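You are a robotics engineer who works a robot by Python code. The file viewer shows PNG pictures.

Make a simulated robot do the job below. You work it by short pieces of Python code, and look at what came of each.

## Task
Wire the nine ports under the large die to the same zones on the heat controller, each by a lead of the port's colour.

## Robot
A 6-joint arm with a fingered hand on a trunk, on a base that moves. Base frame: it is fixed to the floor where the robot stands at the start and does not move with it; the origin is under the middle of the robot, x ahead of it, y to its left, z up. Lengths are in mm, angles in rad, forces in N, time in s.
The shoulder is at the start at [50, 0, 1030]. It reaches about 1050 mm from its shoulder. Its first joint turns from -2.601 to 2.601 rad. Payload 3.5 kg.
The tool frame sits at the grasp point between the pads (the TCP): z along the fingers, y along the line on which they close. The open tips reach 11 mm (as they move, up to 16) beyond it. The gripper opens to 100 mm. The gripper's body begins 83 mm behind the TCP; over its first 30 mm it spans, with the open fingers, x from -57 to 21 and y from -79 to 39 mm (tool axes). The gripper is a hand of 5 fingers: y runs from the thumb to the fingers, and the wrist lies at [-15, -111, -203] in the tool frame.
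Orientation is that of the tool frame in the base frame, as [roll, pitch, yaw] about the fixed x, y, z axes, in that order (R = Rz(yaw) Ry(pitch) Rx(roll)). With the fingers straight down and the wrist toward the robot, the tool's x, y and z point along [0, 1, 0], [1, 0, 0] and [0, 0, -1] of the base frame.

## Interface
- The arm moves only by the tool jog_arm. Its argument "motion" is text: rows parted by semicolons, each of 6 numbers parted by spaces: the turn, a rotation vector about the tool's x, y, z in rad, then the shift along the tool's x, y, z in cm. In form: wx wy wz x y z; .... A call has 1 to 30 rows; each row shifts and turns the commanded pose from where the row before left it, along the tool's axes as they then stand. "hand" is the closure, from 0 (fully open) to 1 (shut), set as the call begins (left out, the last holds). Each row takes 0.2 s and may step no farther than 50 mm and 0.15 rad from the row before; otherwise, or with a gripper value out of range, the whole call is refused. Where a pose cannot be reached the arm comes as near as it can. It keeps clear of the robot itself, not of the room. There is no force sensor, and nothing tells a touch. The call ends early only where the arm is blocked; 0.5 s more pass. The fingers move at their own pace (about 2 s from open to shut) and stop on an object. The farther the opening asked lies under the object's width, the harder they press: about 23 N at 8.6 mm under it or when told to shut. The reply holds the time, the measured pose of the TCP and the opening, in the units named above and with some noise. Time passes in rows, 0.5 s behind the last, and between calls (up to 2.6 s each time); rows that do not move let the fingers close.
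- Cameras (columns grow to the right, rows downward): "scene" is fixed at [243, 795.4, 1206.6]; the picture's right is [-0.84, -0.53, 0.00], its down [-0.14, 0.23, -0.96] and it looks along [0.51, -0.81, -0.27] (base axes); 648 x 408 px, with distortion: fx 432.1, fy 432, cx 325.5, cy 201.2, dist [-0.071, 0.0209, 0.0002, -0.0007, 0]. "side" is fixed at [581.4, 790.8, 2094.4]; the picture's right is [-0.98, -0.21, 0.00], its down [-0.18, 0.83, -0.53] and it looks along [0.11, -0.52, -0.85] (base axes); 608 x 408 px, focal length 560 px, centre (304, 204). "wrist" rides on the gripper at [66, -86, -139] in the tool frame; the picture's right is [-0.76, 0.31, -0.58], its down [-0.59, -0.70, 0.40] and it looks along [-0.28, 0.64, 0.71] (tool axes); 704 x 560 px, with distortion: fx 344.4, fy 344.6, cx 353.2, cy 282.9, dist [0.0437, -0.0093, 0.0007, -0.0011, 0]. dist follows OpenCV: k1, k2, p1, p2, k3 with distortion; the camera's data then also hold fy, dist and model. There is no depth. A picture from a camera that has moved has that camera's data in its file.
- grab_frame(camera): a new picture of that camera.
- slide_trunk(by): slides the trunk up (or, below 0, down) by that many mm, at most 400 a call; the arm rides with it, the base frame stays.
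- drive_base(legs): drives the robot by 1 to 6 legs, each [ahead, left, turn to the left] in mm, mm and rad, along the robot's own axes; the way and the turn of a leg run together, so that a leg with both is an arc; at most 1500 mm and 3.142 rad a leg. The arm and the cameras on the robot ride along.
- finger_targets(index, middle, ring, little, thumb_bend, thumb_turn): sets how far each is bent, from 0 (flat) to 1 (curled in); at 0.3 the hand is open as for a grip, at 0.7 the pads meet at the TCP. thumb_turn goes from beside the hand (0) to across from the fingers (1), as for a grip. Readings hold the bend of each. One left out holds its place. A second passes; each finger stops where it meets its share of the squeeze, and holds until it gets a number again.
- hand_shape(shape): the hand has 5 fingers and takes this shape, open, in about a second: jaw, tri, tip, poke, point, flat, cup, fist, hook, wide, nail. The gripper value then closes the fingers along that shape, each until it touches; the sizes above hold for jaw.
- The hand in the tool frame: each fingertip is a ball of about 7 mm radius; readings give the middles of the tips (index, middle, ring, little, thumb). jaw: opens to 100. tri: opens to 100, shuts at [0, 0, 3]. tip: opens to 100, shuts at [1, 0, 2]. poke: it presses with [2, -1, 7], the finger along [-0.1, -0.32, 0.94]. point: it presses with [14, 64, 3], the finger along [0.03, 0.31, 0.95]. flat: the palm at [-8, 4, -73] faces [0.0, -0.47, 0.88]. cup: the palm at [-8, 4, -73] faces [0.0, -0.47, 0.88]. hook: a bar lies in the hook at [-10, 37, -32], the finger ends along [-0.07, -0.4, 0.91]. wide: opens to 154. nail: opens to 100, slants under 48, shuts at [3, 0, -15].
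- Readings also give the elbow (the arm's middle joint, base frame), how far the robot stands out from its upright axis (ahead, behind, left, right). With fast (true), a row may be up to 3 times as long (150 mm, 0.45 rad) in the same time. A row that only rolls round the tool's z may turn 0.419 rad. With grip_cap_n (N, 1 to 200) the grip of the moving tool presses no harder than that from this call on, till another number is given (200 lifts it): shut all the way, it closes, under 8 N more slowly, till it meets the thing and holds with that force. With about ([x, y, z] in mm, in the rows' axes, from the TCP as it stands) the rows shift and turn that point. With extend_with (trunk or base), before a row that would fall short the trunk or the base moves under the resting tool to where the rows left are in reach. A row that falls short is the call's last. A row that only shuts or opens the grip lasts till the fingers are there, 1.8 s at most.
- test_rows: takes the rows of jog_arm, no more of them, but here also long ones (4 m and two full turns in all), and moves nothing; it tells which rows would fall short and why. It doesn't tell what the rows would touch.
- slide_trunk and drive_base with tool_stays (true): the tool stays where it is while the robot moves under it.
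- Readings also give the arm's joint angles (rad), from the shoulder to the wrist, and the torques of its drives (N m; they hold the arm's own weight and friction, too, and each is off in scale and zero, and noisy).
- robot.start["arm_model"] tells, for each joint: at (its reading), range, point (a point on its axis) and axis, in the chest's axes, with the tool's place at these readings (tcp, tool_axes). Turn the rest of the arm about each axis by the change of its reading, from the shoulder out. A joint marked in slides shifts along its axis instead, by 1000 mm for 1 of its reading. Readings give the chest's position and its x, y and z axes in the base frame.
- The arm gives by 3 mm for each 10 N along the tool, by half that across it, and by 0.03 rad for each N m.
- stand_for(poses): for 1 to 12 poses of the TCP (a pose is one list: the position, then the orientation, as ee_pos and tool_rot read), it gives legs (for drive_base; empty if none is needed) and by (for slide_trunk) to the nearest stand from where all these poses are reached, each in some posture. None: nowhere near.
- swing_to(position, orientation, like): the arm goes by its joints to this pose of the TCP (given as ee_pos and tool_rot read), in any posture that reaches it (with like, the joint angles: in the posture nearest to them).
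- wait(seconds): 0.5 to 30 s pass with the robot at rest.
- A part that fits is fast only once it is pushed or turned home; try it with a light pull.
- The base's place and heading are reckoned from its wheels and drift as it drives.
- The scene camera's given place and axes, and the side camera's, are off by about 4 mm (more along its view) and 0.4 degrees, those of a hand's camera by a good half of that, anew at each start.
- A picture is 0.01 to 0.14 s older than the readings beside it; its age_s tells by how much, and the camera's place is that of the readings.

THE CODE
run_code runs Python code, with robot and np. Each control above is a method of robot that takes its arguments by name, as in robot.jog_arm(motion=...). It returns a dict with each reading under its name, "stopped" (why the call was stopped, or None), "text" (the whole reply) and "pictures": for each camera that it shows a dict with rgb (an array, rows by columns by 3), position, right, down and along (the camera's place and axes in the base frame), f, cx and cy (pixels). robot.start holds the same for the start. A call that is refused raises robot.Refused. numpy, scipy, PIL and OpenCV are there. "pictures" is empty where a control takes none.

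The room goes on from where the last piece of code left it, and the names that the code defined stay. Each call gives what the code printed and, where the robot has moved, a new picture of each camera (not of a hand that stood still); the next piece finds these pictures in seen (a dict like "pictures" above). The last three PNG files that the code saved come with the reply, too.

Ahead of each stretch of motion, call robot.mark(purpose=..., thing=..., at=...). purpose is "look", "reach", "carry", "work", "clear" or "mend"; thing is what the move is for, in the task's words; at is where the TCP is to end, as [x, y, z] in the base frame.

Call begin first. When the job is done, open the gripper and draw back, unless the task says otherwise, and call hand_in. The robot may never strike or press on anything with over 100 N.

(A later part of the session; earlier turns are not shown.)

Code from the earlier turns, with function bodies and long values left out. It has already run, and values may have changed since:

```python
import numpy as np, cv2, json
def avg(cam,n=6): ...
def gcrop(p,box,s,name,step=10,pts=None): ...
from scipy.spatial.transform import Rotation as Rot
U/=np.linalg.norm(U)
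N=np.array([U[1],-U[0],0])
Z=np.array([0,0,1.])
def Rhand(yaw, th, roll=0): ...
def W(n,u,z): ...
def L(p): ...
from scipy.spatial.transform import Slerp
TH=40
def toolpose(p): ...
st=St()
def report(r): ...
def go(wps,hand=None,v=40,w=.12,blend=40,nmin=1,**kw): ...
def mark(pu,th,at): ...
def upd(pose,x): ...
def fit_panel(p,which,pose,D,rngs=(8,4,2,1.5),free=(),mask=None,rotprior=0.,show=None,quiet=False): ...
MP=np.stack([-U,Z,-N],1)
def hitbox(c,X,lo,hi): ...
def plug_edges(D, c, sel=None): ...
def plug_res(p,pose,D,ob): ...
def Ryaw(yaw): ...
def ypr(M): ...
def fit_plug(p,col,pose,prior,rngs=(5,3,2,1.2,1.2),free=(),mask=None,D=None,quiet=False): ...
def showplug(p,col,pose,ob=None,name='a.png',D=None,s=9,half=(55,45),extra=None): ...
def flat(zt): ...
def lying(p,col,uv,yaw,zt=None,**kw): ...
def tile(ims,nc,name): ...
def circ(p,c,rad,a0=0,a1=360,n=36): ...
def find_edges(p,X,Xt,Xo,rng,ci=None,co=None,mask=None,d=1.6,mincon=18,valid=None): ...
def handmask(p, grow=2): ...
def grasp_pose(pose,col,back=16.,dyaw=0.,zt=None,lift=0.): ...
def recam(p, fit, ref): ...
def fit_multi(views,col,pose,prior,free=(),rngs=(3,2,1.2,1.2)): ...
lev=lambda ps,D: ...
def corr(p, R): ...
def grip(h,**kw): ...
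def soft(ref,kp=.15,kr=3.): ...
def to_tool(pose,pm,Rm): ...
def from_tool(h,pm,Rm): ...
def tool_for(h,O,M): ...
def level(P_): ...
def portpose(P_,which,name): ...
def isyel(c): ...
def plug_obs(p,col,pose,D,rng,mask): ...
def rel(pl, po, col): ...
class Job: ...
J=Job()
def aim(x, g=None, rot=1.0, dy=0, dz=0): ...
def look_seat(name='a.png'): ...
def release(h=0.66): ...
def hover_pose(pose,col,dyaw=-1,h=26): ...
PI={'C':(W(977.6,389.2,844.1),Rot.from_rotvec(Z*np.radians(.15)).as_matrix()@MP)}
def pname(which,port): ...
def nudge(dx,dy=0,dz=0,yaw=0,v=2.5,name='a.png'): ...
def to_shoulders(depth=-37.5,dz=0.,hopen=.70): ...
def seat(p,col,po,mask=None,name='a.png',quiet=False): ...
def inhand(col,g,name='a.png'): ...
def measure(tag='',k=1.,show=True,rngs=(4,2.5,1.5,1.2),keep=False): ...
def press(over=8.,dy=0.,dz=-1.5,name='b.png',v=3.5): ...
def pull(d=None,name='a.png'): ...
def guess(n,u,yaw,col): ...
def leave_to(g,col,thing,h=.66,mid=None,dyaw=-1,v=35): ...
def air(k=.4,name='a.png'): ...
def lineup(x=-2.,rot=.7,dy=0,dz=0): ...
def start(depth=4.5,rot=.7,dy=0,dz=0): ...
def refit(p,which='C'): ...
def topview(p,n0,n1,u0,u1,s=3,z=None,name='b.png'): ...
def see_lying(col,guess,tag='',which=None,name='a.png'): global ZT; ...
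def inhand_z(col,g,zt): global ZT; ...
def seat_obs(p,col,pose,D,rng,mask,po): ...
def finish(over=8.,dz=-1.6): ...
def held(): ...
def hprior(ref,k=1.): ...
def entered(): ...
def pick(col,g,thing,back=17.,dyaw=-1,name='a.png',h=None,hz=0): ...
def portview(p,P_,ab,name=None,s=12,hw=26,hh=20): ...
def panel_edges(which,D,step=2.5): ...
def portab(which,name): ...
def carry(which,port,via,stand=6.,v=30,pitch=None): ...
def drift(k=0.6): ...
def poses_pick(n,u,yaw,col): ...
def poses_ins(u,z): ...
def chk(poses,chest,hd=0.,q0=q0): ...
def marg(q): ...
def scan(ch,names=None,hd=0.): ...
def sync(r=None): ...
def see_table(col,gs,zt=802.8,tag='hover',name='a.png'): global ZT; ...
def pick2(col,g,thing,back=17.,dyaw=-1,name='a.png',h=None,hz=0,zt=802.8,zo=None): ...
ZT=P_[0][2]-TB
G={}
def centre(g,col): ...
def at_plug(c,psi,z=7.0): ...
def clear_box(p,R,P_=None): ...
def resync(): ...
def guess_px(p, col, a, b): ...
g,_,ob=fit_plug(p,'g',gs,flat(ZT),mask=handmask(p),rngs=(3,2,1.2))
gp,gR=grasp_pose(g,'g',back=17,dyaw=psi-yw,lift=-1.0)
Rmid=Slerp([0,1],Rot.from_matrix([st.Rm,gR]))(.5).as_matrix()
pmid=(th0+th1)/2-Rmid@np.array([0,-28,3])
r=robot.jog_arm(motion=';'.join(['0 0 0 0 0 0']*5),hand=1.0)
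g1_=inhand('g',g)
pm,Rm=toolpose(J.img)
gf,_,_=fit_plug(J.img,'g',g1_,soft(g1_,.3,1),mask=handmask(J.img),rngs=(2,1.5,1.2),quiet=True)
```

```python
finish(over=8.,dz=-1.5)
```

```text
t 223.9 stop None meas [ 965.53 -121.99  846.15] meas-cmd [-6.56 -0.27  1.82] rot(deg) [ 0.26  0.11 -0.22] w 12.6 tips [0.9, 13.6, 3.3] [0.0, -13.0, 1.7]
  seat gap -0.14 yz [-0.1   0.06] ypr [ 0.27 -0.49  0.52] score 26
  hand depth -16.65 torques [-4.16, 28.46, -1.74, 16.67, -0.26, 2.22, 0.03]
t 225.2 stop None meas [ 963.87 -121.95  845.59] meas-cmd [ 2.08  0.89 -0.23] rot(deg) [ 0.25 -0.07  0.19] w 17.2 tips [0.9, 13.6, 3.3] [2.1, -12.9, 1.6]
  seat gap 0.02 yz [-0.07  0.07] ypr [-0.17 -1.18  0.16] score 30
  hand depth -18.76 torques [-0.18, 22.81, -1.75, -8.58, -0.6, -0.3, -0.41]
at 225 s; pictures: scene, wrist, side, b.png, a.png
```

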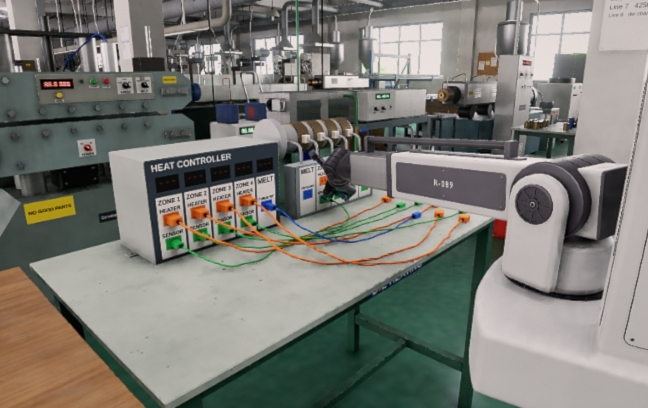

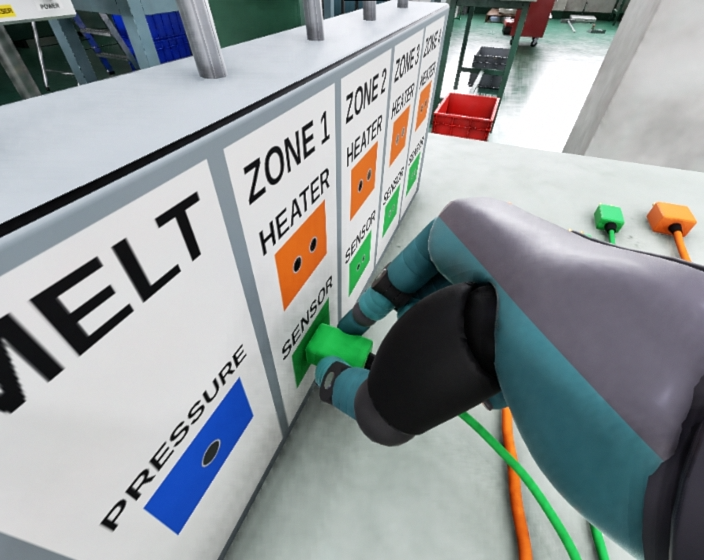

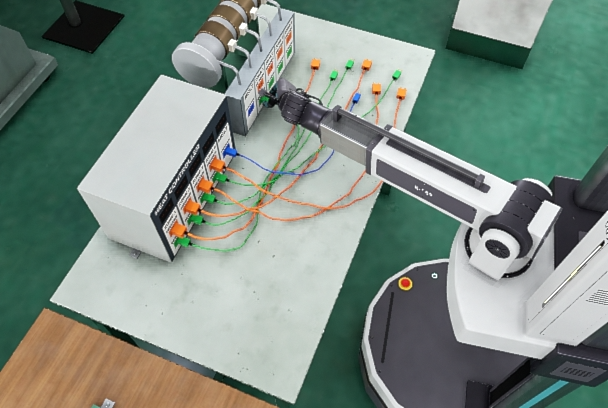

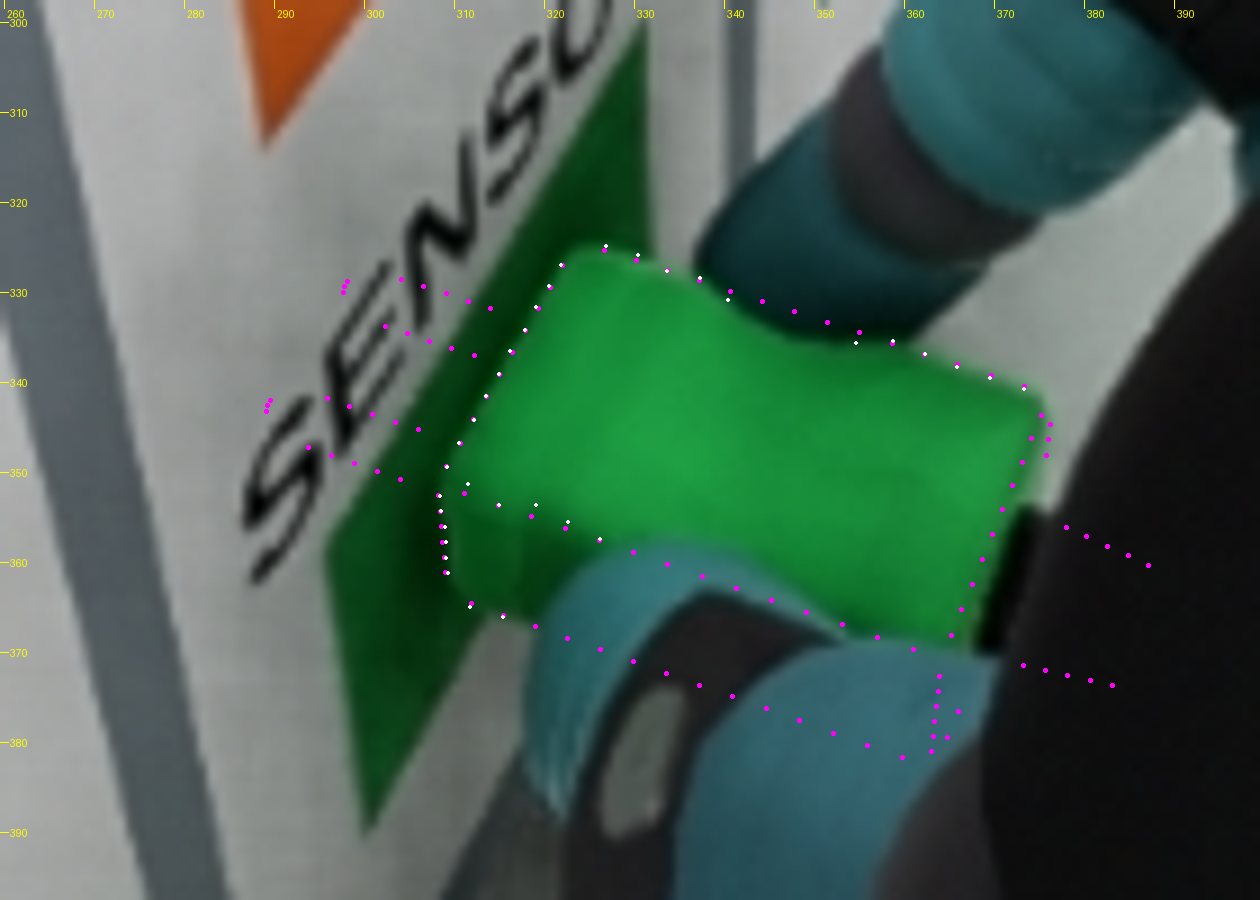

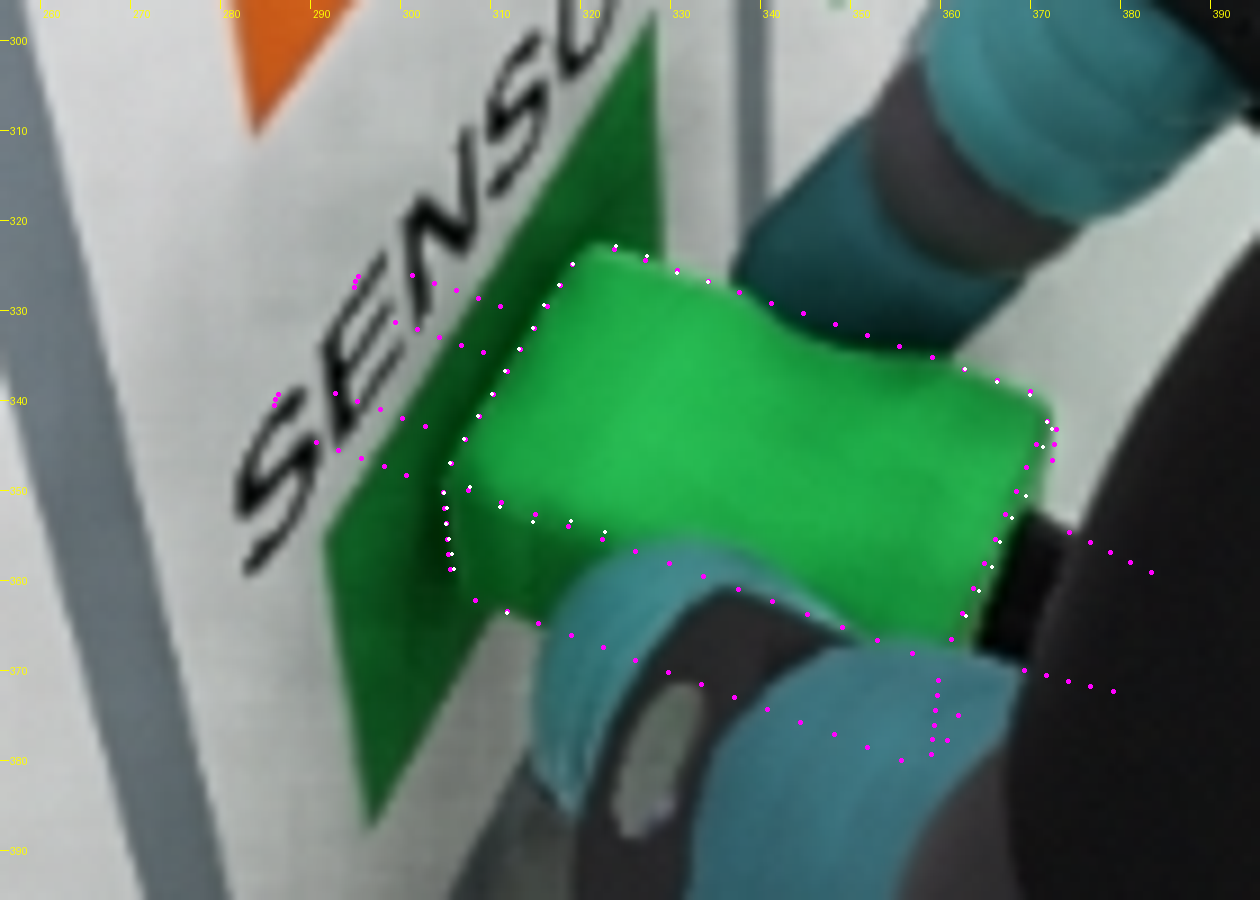

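```python
def leave2(hp,hR,thing,h=.66,h2=None,mid=(),v=35):
    release(h);resync();mark('reach',thing,hp)
    a=st.p-27*N+32*Z
    go([(a,st.R)]+list(mid)+[(hp+22*Z-12*N,hR),(hp,hR)],v=v,w=.13,blend=25,hand=h2);resync()
ZT=802.2
cp,cR=at_plug(centre(G['o1'],'o'),-57,z=7.5);print(clear_box(cp,cR))
hp=cp+28*Z-7*N
leave2(hp,cR,'right plug of the zone 1 heater lead',h=.60,mid=[(W(890,-230,890),Rhand(-25,TH))])
J.col='o';g=see_lying('o',G['o1'],'hover',which='D')
topview(J.img,780,1000,-440,-150,s=3,z=ZT,name='b.png')
```

```text
{'cam': 11.9, 'wrist': 8.9, 'thumb': 32.9, 'base': 29.2, 'knuckle': 119.0}
t 226.9 stop None meas [ 962.48 -122.46  846.61] meas-cmd [0.69 0.38 0.79] rot(deg) [ 0.19 -0.09  0.2 ] w 43.4 tips [-0.3, 27.8, 4.2] [1.2, -27.4, 2.3]
t 230.1 stop None meas [ 893.37 -342.09  839.43] meas-cmd [ 0.29  0.46 -0.84] rot(deg) [ 0.03 -0.02 -0.01] w 43.4 tips [-0.3, 27.8, 4.2] [1.2, -27.4, 2.3]
panel D n 153 mad 0.08 O [983.05 -51.22 843.72] rot [-0.18 -0.25  0.29]
plug o n 52 mad 0.12 front [ 903.47 -360.03  810.83] ypr [-80.34   0.     0.  ]
  table 802.63
at 230 s; pictures: scene, wrist, side, a.png, b.png
```

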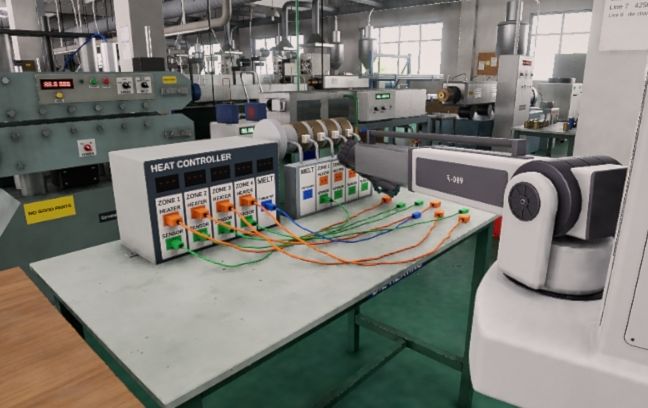

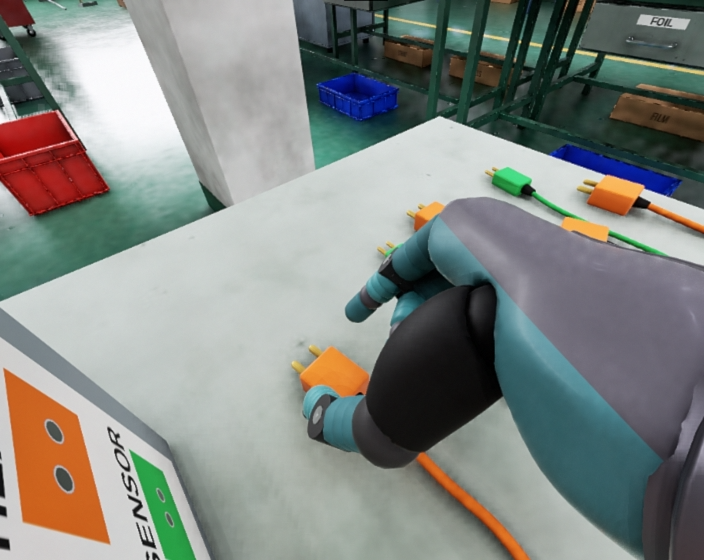

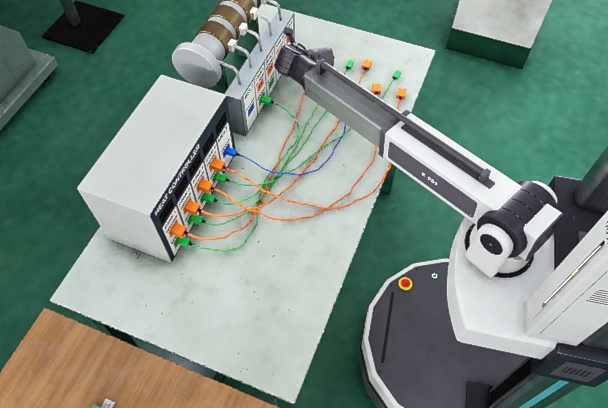

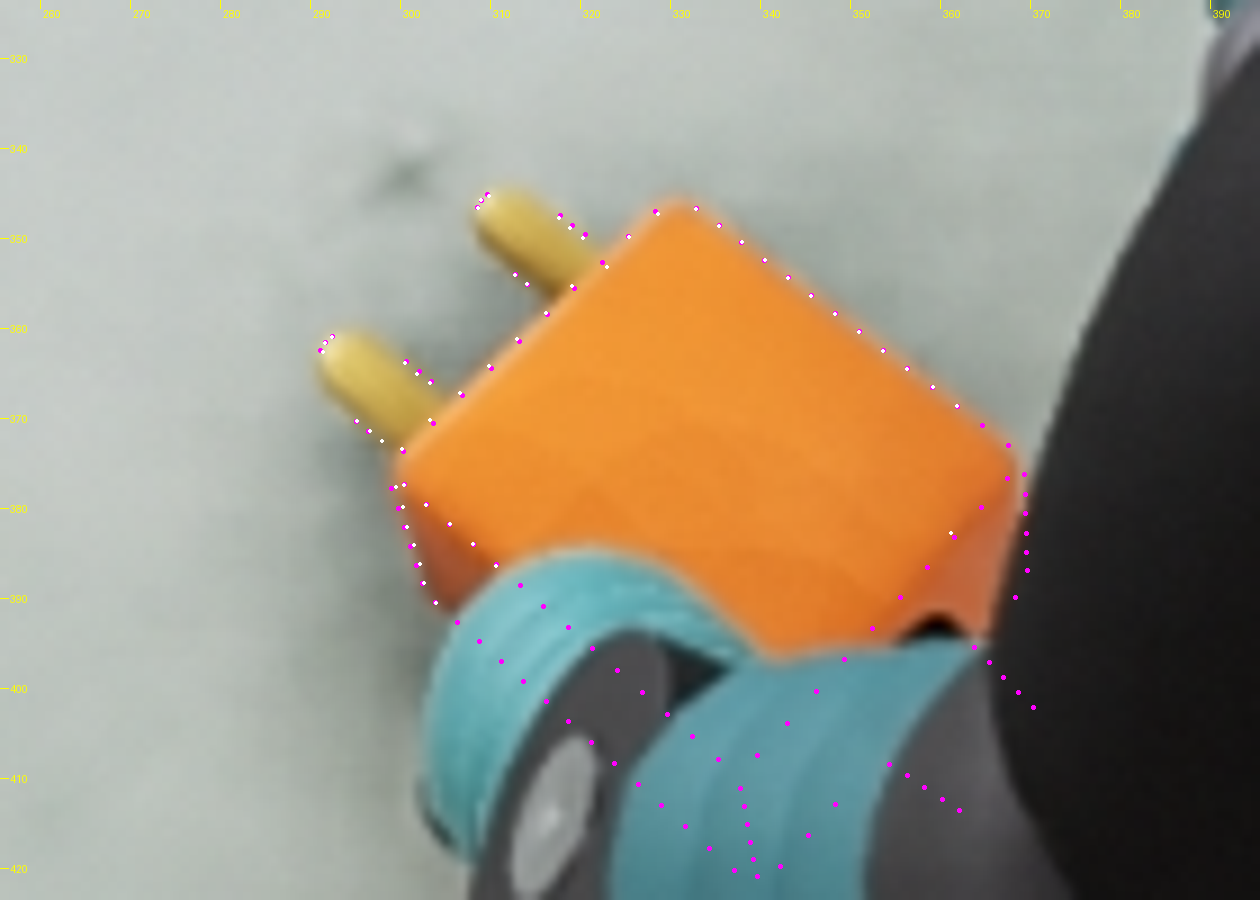

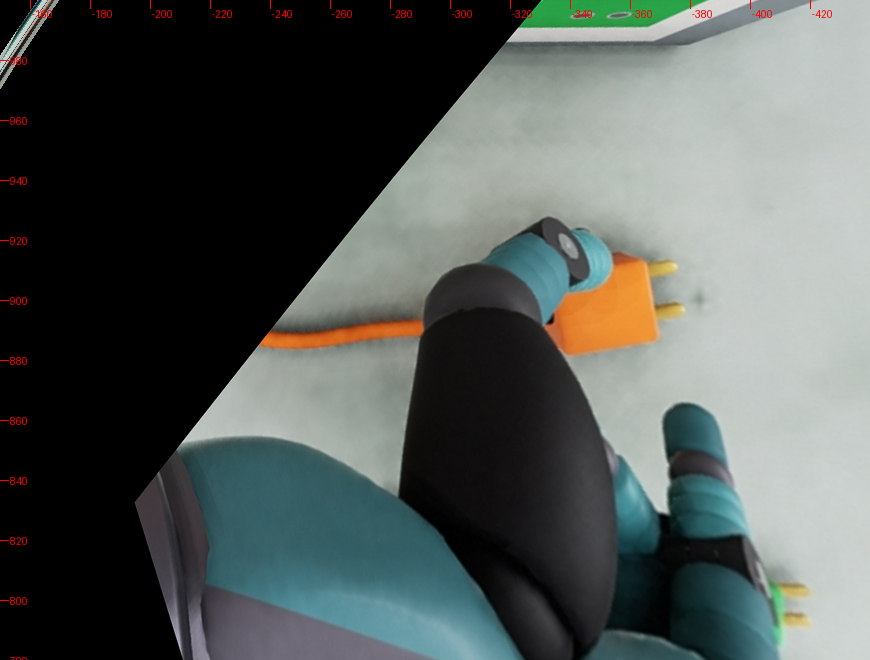

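```python
c=g[0]-16*g[1][:,0];cp,cR=at_plug(c,-59,z=7.6);print(clear_box(cp,cR))
mark('reach','right plug of the zone 1 heater lead',cp)
go([(cp+12*Z,cR),(cp-.5*Z,cR)],v=11,blend=8)
r=robot.jog_arm(motion=';'.join(['0 0 0 0 0 0']*5),hand=1.0);report(r)
g1_=inhand('o',g);print(held())
pc=avg('scene');gcrop(pc,(330,130,430,220),8,'b.png')
```

```text
{'cam': 9.9, 'wrist': 3.7, 'thumb': 32.7, 'base': 28.1, 'knuckle': 120.3}
t 231.1 stop None meas [ 900.09 -342.67  811.73] meas-cmd [ 0.69 -0.72 -0.57] rot(deg) [0.12 0.   0.08] w 43.5 tips [-0.3, 27.8, 4.2] [1.2, -27.4, 2.3]
t 233.7 stop None meas [ 900.04 -342.67  812.16] meas-cmd [ 0.63 -0.71 -0.15] rot(deg) [0.18 0.01 0.11] w 22.5 tips [-0.6, 19.2, 4.2] [0.5, -18.0, 1.3]
panel D n 140 mad 0.08 O [983.42 -52.36 842.98] rot [-0.15 -0.18  0.17]
plug o n 72 mad 0.19 front [ 905.42 -360.78  810.03] ypr [-72.87   0.     0.  ]
  table 801.83
  plug centre in tool [0.76 0.89 3.4 ] yaw in hand -14.0
  free fit vs flat [11.99  0.5   0.93] [-1.47  2.32  1.8 ]
  tip distance 37.2
True
at 234 s; pictures: scene, wrist, side, a.png, b.png
```

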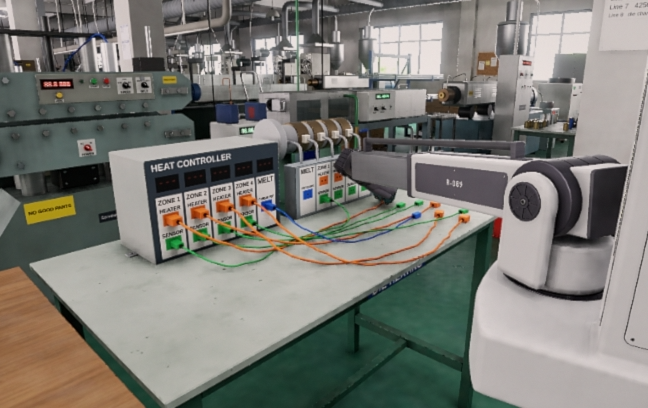

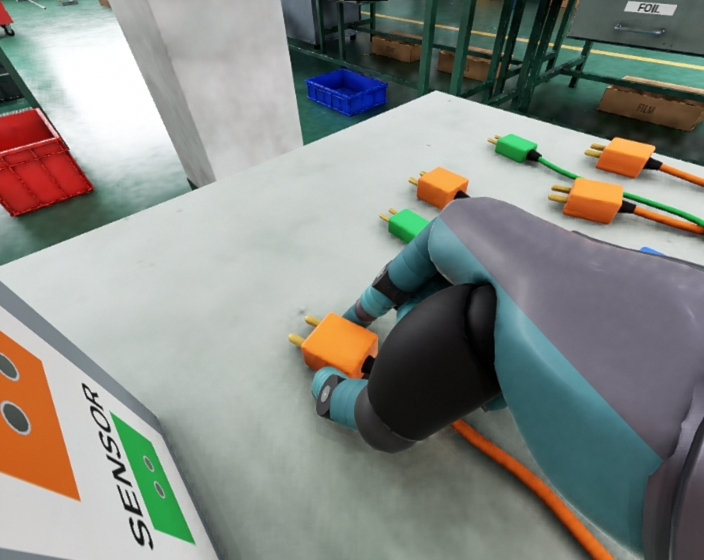

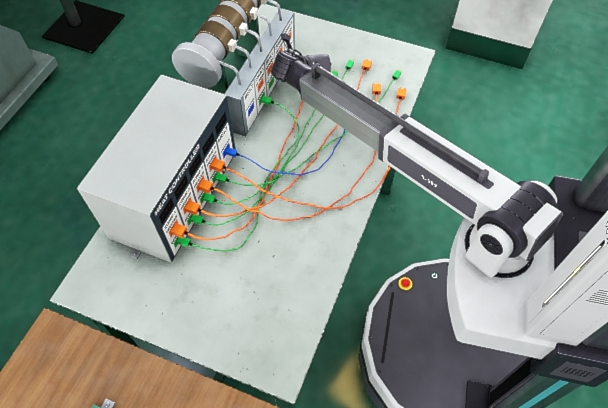

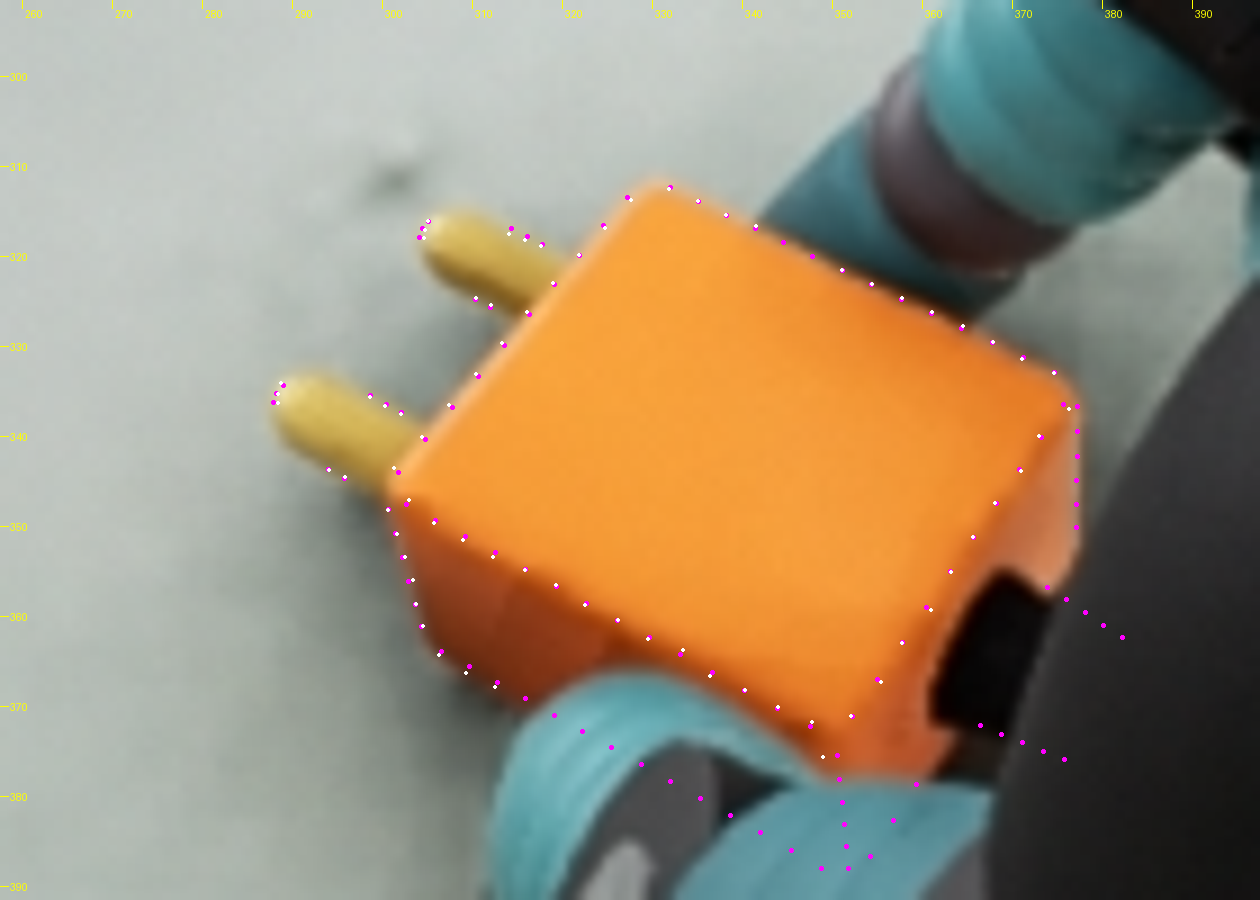

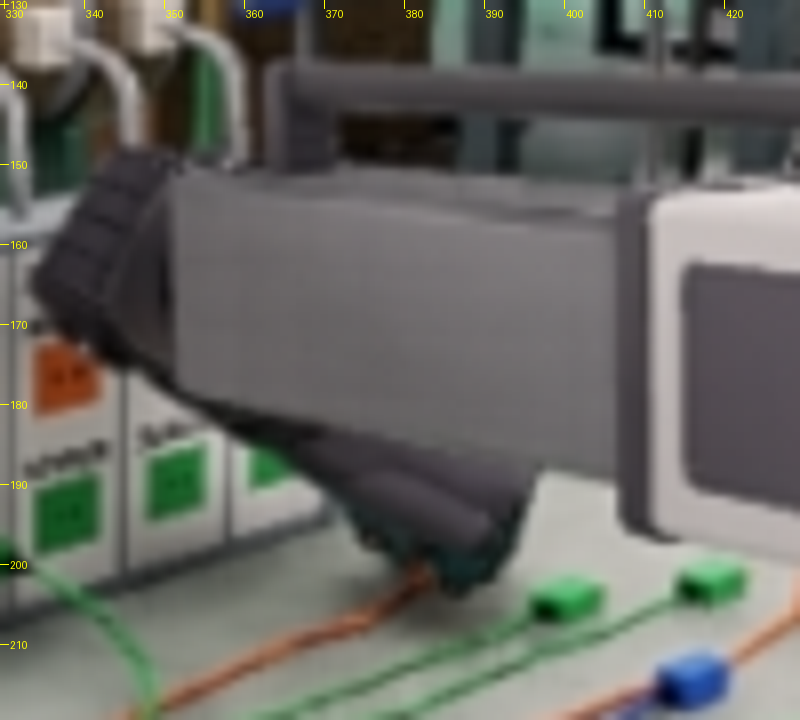

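```python
pm,Rm=toolpose(J.img);resync()
M=Ryaw(-50);gt=(W(884,-305,g1_[0][2])+15*M[:,0],M)
tp,tR=tool_for(J.H,*gt);tp[2]=st.p[2]-.3
mark('carry','right plug of the zone 1 heater lead, turned out from the box',tp)
Rmid=Slerp([0,1],Rot.from_matrix([st.R,tR]))(.5).as_matrix()
go([((st.p+tp)/2+10*Z,Rmid),(tp,tR)],v=14,w=.11,blend=10)
mark('reach','right plug of the zone 1 heater lead',tp)
r=robot.jog_arm(motion='0 0 0 0 0 0',hand=.62);report(r)
g=see_lying('o',gt,'reset',which='D')
topview(J.img,780,1000,-440,-150,s=3,z=ZT,name='b.png')
```

```text
t 235.2 stop None meas [ 880.66 -302.54  812.02] meas-cmd [-0.99 -0.64  0.16] rot(deg) [-0.03  0.02 -0.01] w 22.4 tips [-0.6, 19.2, 4.2] [1.0, -17.5, 2.1]
t 236.7 stop None meas [ 881.15 -302.08  812.46] meas-cmd [-0.49 -0.19  0.6 ] rot(deg) [ 0.03 -0.14 -0.13] w 41.5 tips [-0.6, 25.3, 3.3] [1.6, -29.1, 3.0]
panel D n 225 mad 0.12 O [983.83 -52.21 844.88] rot [ 0.1 -0.2  0.3]
plug o n 30 mad 0.24 front [ 887.99 -320.97  810.61] ypr [-68.8   0.    0. ]
  table 802.41
at 237 s; pictures: scene, wrist, side, a.png, b.png
```

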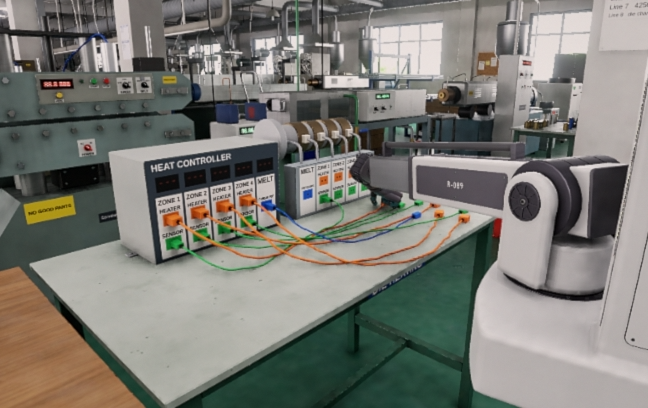

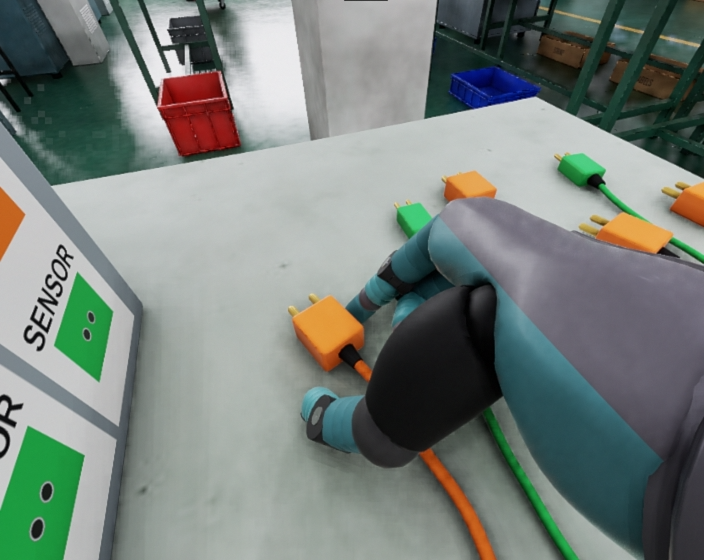

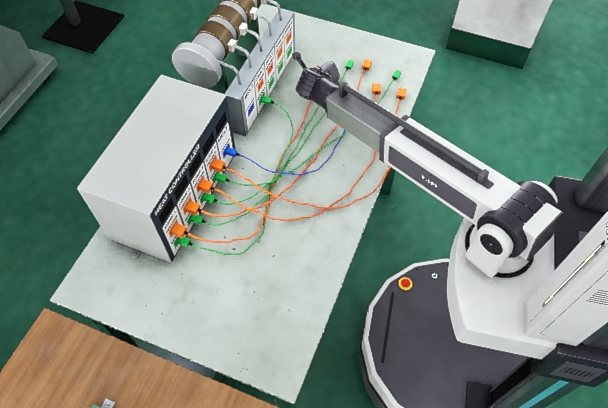

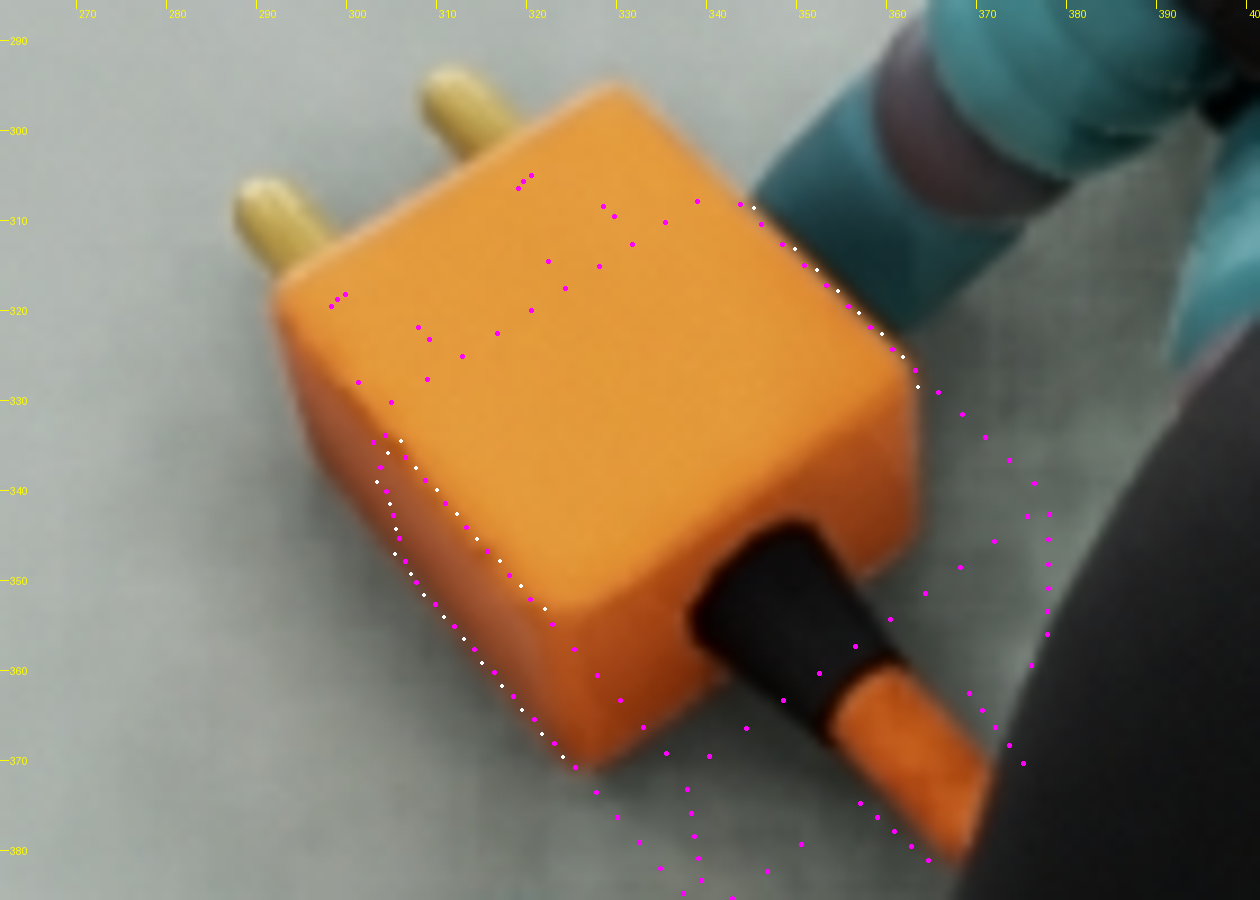

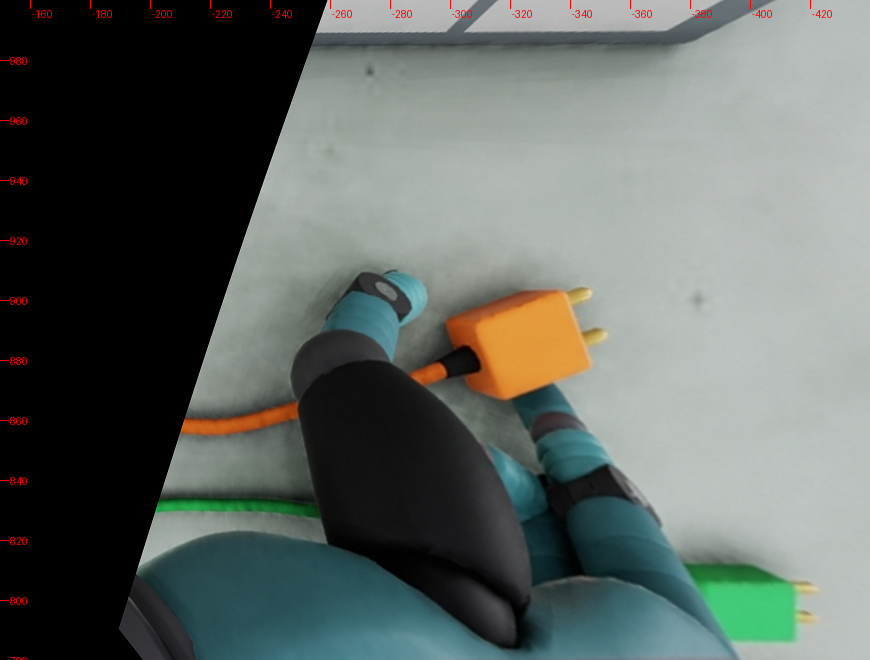

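```python
p=J.img;gs=guess_px(p,'o',(291,317),(330,294));print(L(gs[0]),ypr(gs[1]))
g,_,ob=fit_plug(p,'o',gs,flat(ZT),mask=handmask(p),rngs=(3,2,1.2));showplug(p,'o',g,ob,name='b.png',half=(70,50))
yw=ypr(g[1])[0];psi=max(yw-1,-64)
gp,gR=grasp_pose(g,'o',back=17,dyaw=psi-yw,lift=0);gp=gp+1.5*g[1][:,1];print(L(gp),psi,clear_box(gp,gR))
resync();mark('reach','right plug of the zone 1 heater lead',gp)
Rmid=Slerp([0,1],Rot.from_matrix([st.Rm,gR]))(.5).as_matrix()
go([((st.p+gp)/2+3*Z,Rmid),(gp,gR)],v=8,w=.12,blend=5)
r=robot.jog_arm(motion=';'.join(['0 0 0 0 0 0']*5),hand=1.0);report(r)
g1_=inhand('o',g);pm,Rm=toolpose(J.img)
print('  tips above table',[round(float((pm+Rm@np.array(r['fingertips'][t]))[2]-ZT),1) for t in(0,4)],held())
```

```text
[ 891.45 -331.2   810.61] [-70.68   0.     0.  ]
plug o n 92 mad 0.20 front [ 891.67 -331.29  810.61] ypr [-69.87  -0.     0.  ]
[ 886.05 -312.4   812.48] -64 {'cam': 17.0, 'wrist': 2.3, 'thumb': 42.7, 'base': 36.0, 'knuckle': 133.8}
t 238.5 stop None meas [ 886.   -311.96  812.06] meas-cmd [-0.05  0.43 -0.42] rot(deg) [ 0.17  0.08 -0.09] w 39.7 tips [-0.6, 25.3, 3.3] [0.0, -25.7, 1.7]
t 240.6 stop None meas [ 885.87 -310.46  811.69] meas-cmd [-0.18  1.94 -0.79] rot(deg) [ 0.18  0.22 -0.09] w 20.8 tips [1.0, 17.0, 3.4] [0.5, -18.6, 1.8]
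panel D n 144 mad 0.11 O [982.04 -51.   844.22] rot [ 0.03 -0.13  0.28]
plug o n 84 mad 0.15 front [ 895.21 -330.03  810.35] ypr [-67.37   0.     0.  ]
  table 802.15
  plug centre in tool [ 3.53 -0.76  4.68] yaw in hand -3.3
  free fit vs flat [13.1   0.01 -0.09] [-0.47  0.82  0.8 ]
  tip distance 35.6
  tips above table [7.6, 8.4] True
at 241 s; pictures: scene, wrist, side, b.png, a.png
```

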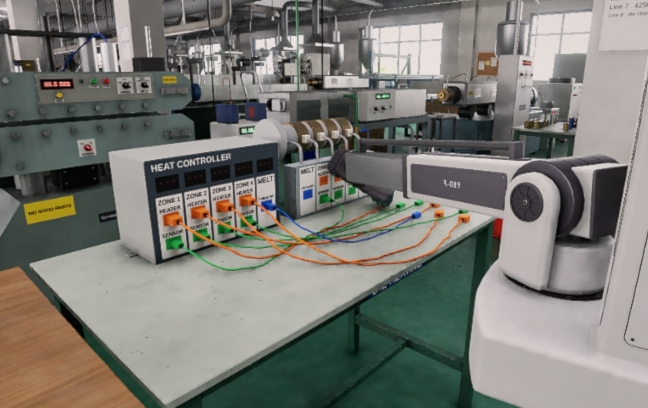

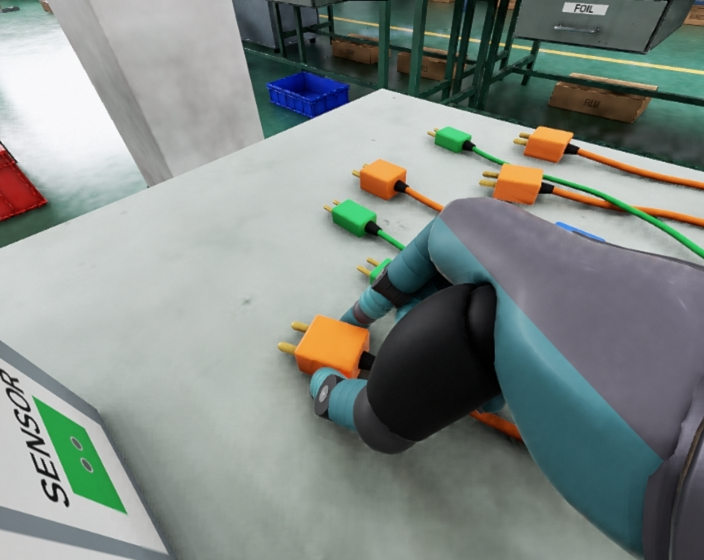

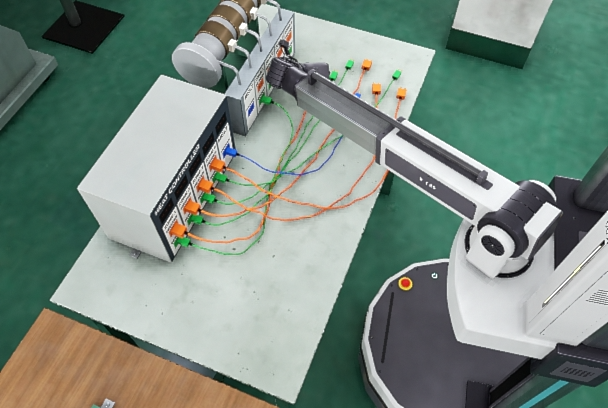

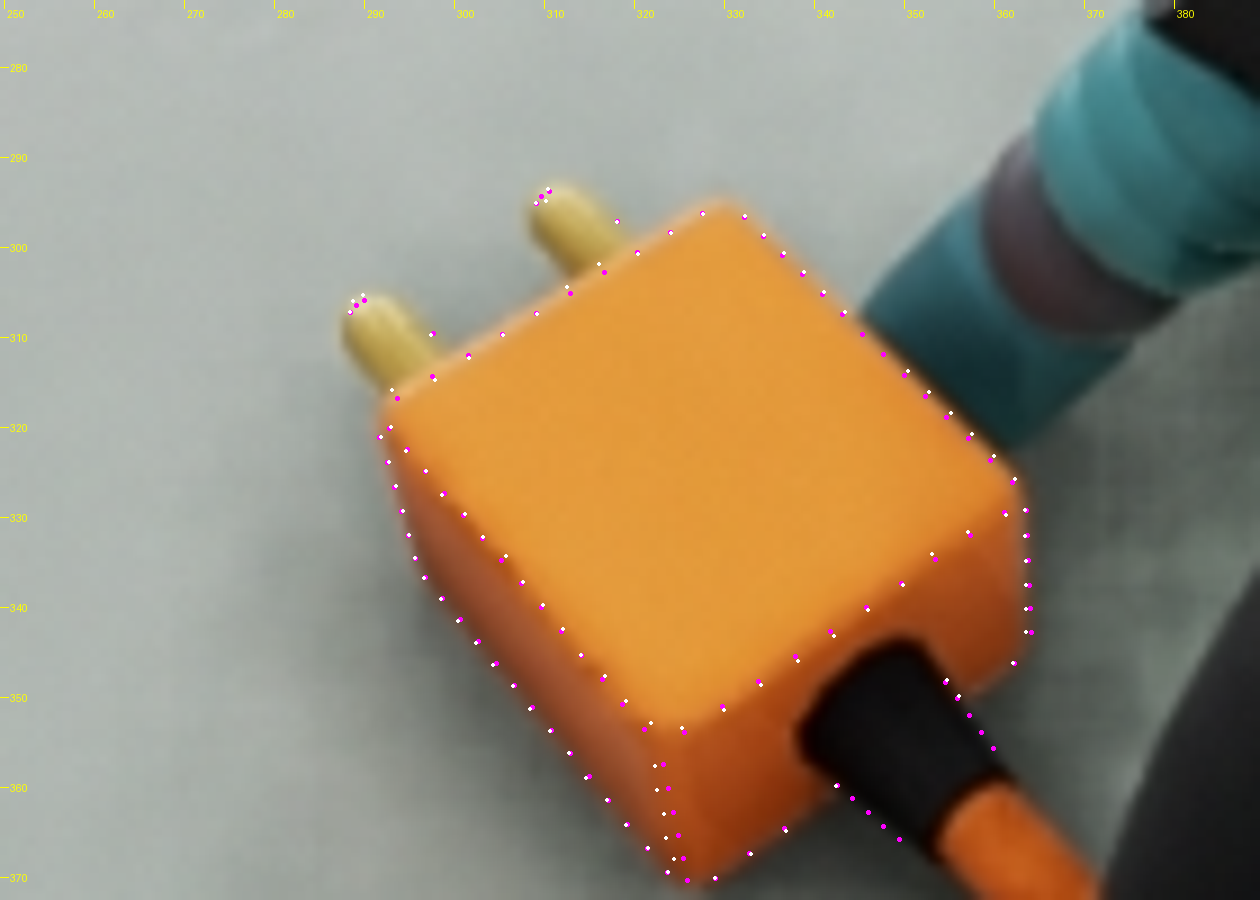

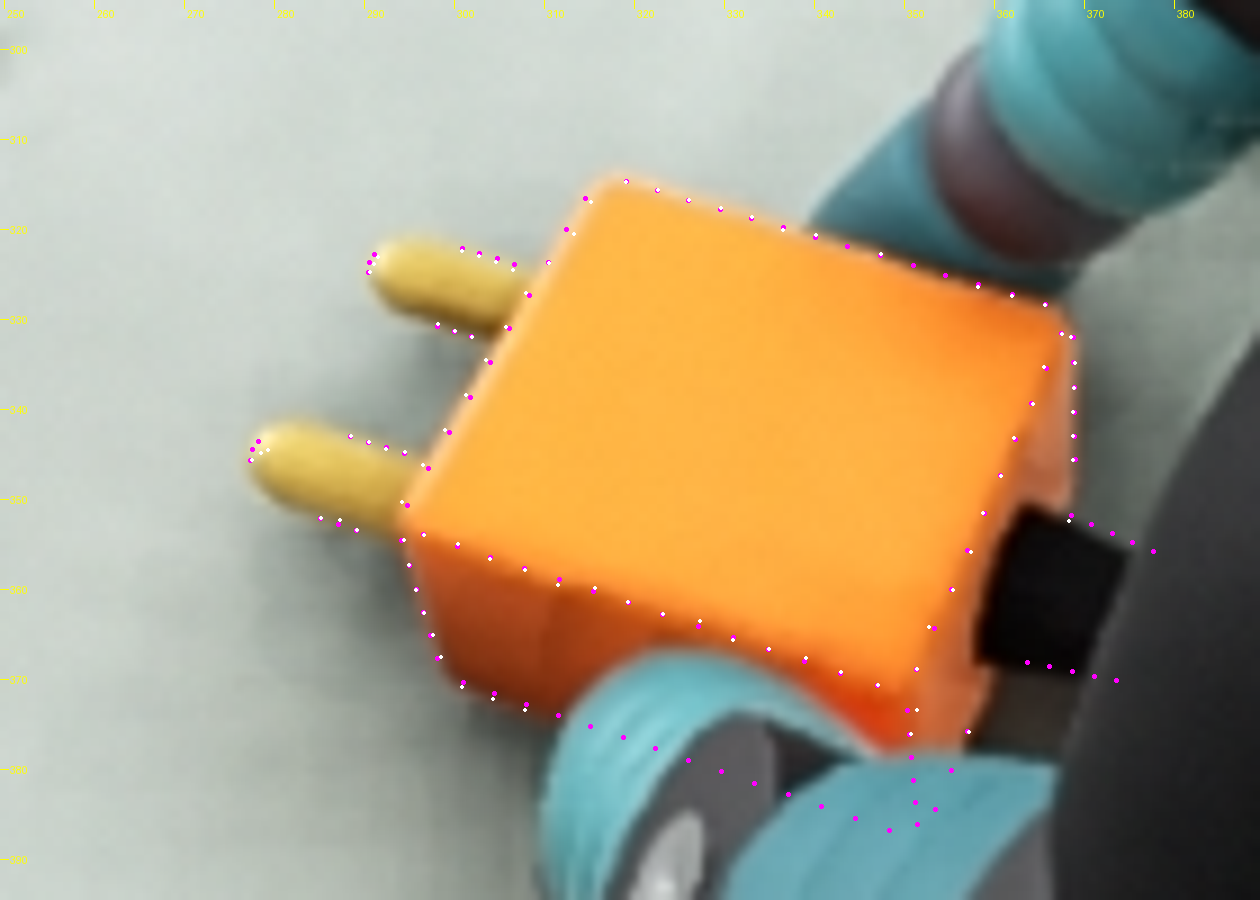

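```python
resync()
t,a=carry('D','H1',via=lambda tp,tR:[(st.p+40*Z-14*N,Rhand(-58,TH)),(W(845,-215,900),Rhand(-22,TH)),(tp-45*N+10*Z-6*U,tR),(tp-15*N+3*Z,tR)],stand=7,v=28)
```

```text
t 243.8 stop None meas [ 939.57 -123.98  902.5 ] meas-cmd [-1.01 -0.77 -0.81] rot(deg) [-0.28  0.18  0.11] w 21.7 tips [0.2, 18.0, 3.9] [3.9, -17.7, 1.8]
panel D n 1100 mad 0.11 O [982.26 -51.19 844.04] rot [ 0.14 -0.03  0.28]
  tip [-7.07 -4.51 -1.83] ypr [-3.62  1.86  3.42] | free [-7.46 -3.96 -0.95] [-3.81  2.27  4.19] | carried [-8.36 -1.29 -3.16] n 86
at 244 s; pictures: scene, wrist, side, a.png
```

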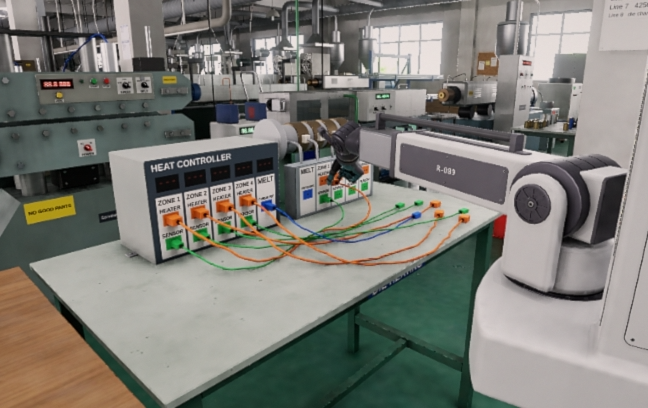

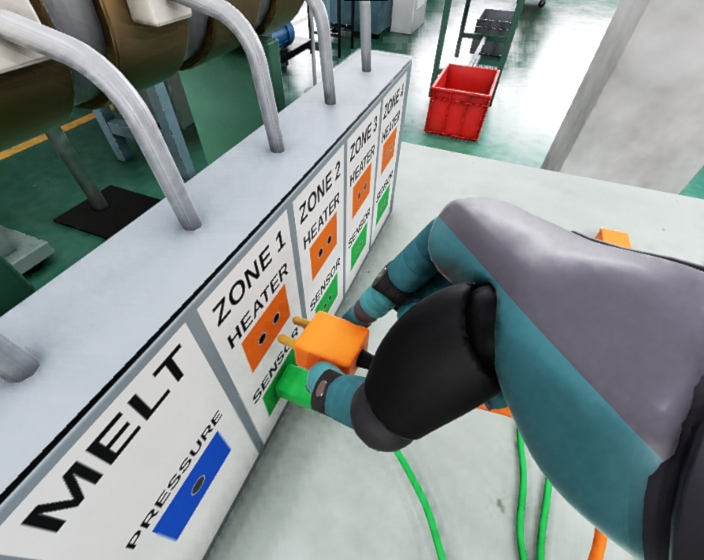

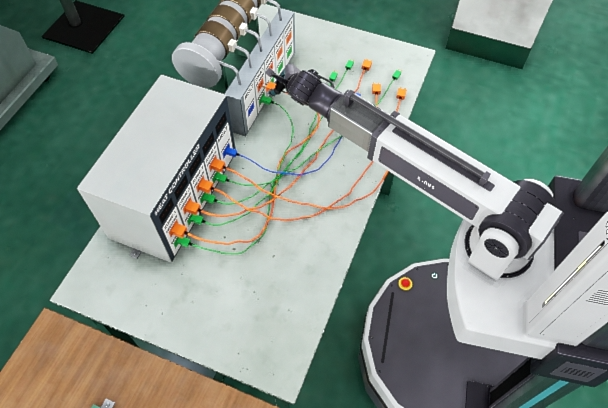

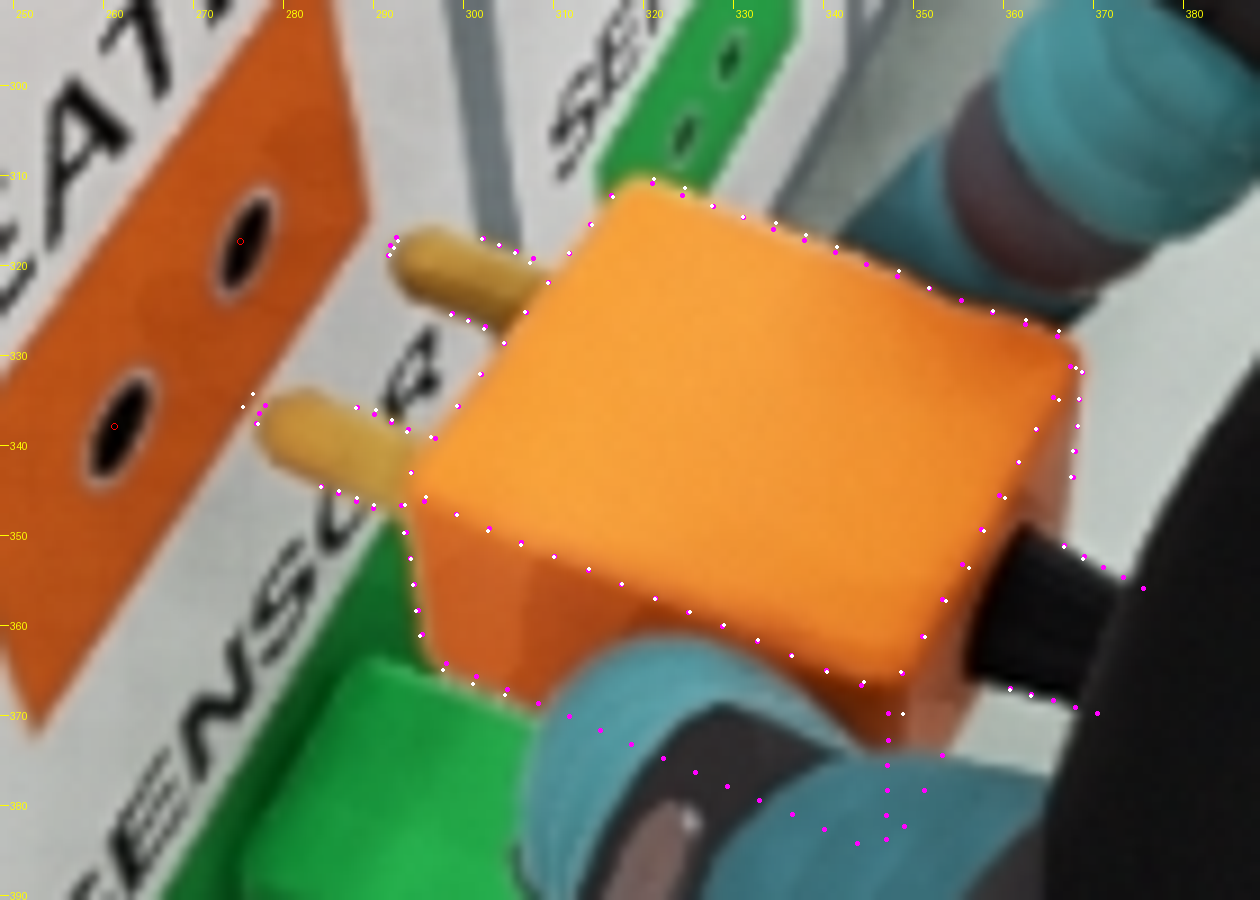

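```python
t,a=lineup(-2.8,rot=.6,dy=-.5);J.H=to_tool(J.g,*toolpose(J.img))
```

```text
t 244.6 stop None meas [ 944.62 -120.9   904.06] meas-cmd [-0.12 -0.41 -0.39] rot(deg) [-0.22 -0.19 -0.15] w 20.0 tips [0.0, 15.9, 2.7] [1.8, -20.3, 2.9]
panel D n 1093 mad 0.11 O [983.04 -51.34 844.18] rot [ 0.23 -0.08  0.26]
  tip [-3.41  3.31  0.82] ypr [ 1.04 -0.05 -0.7 ] | free [-3.4  3.3  0.8] [ 1.05 -0.02 -1.15] | carried [-2.6  -0.06  0.63] n 78
at 245 s; pictures: scene, wrist, side, a.png
```

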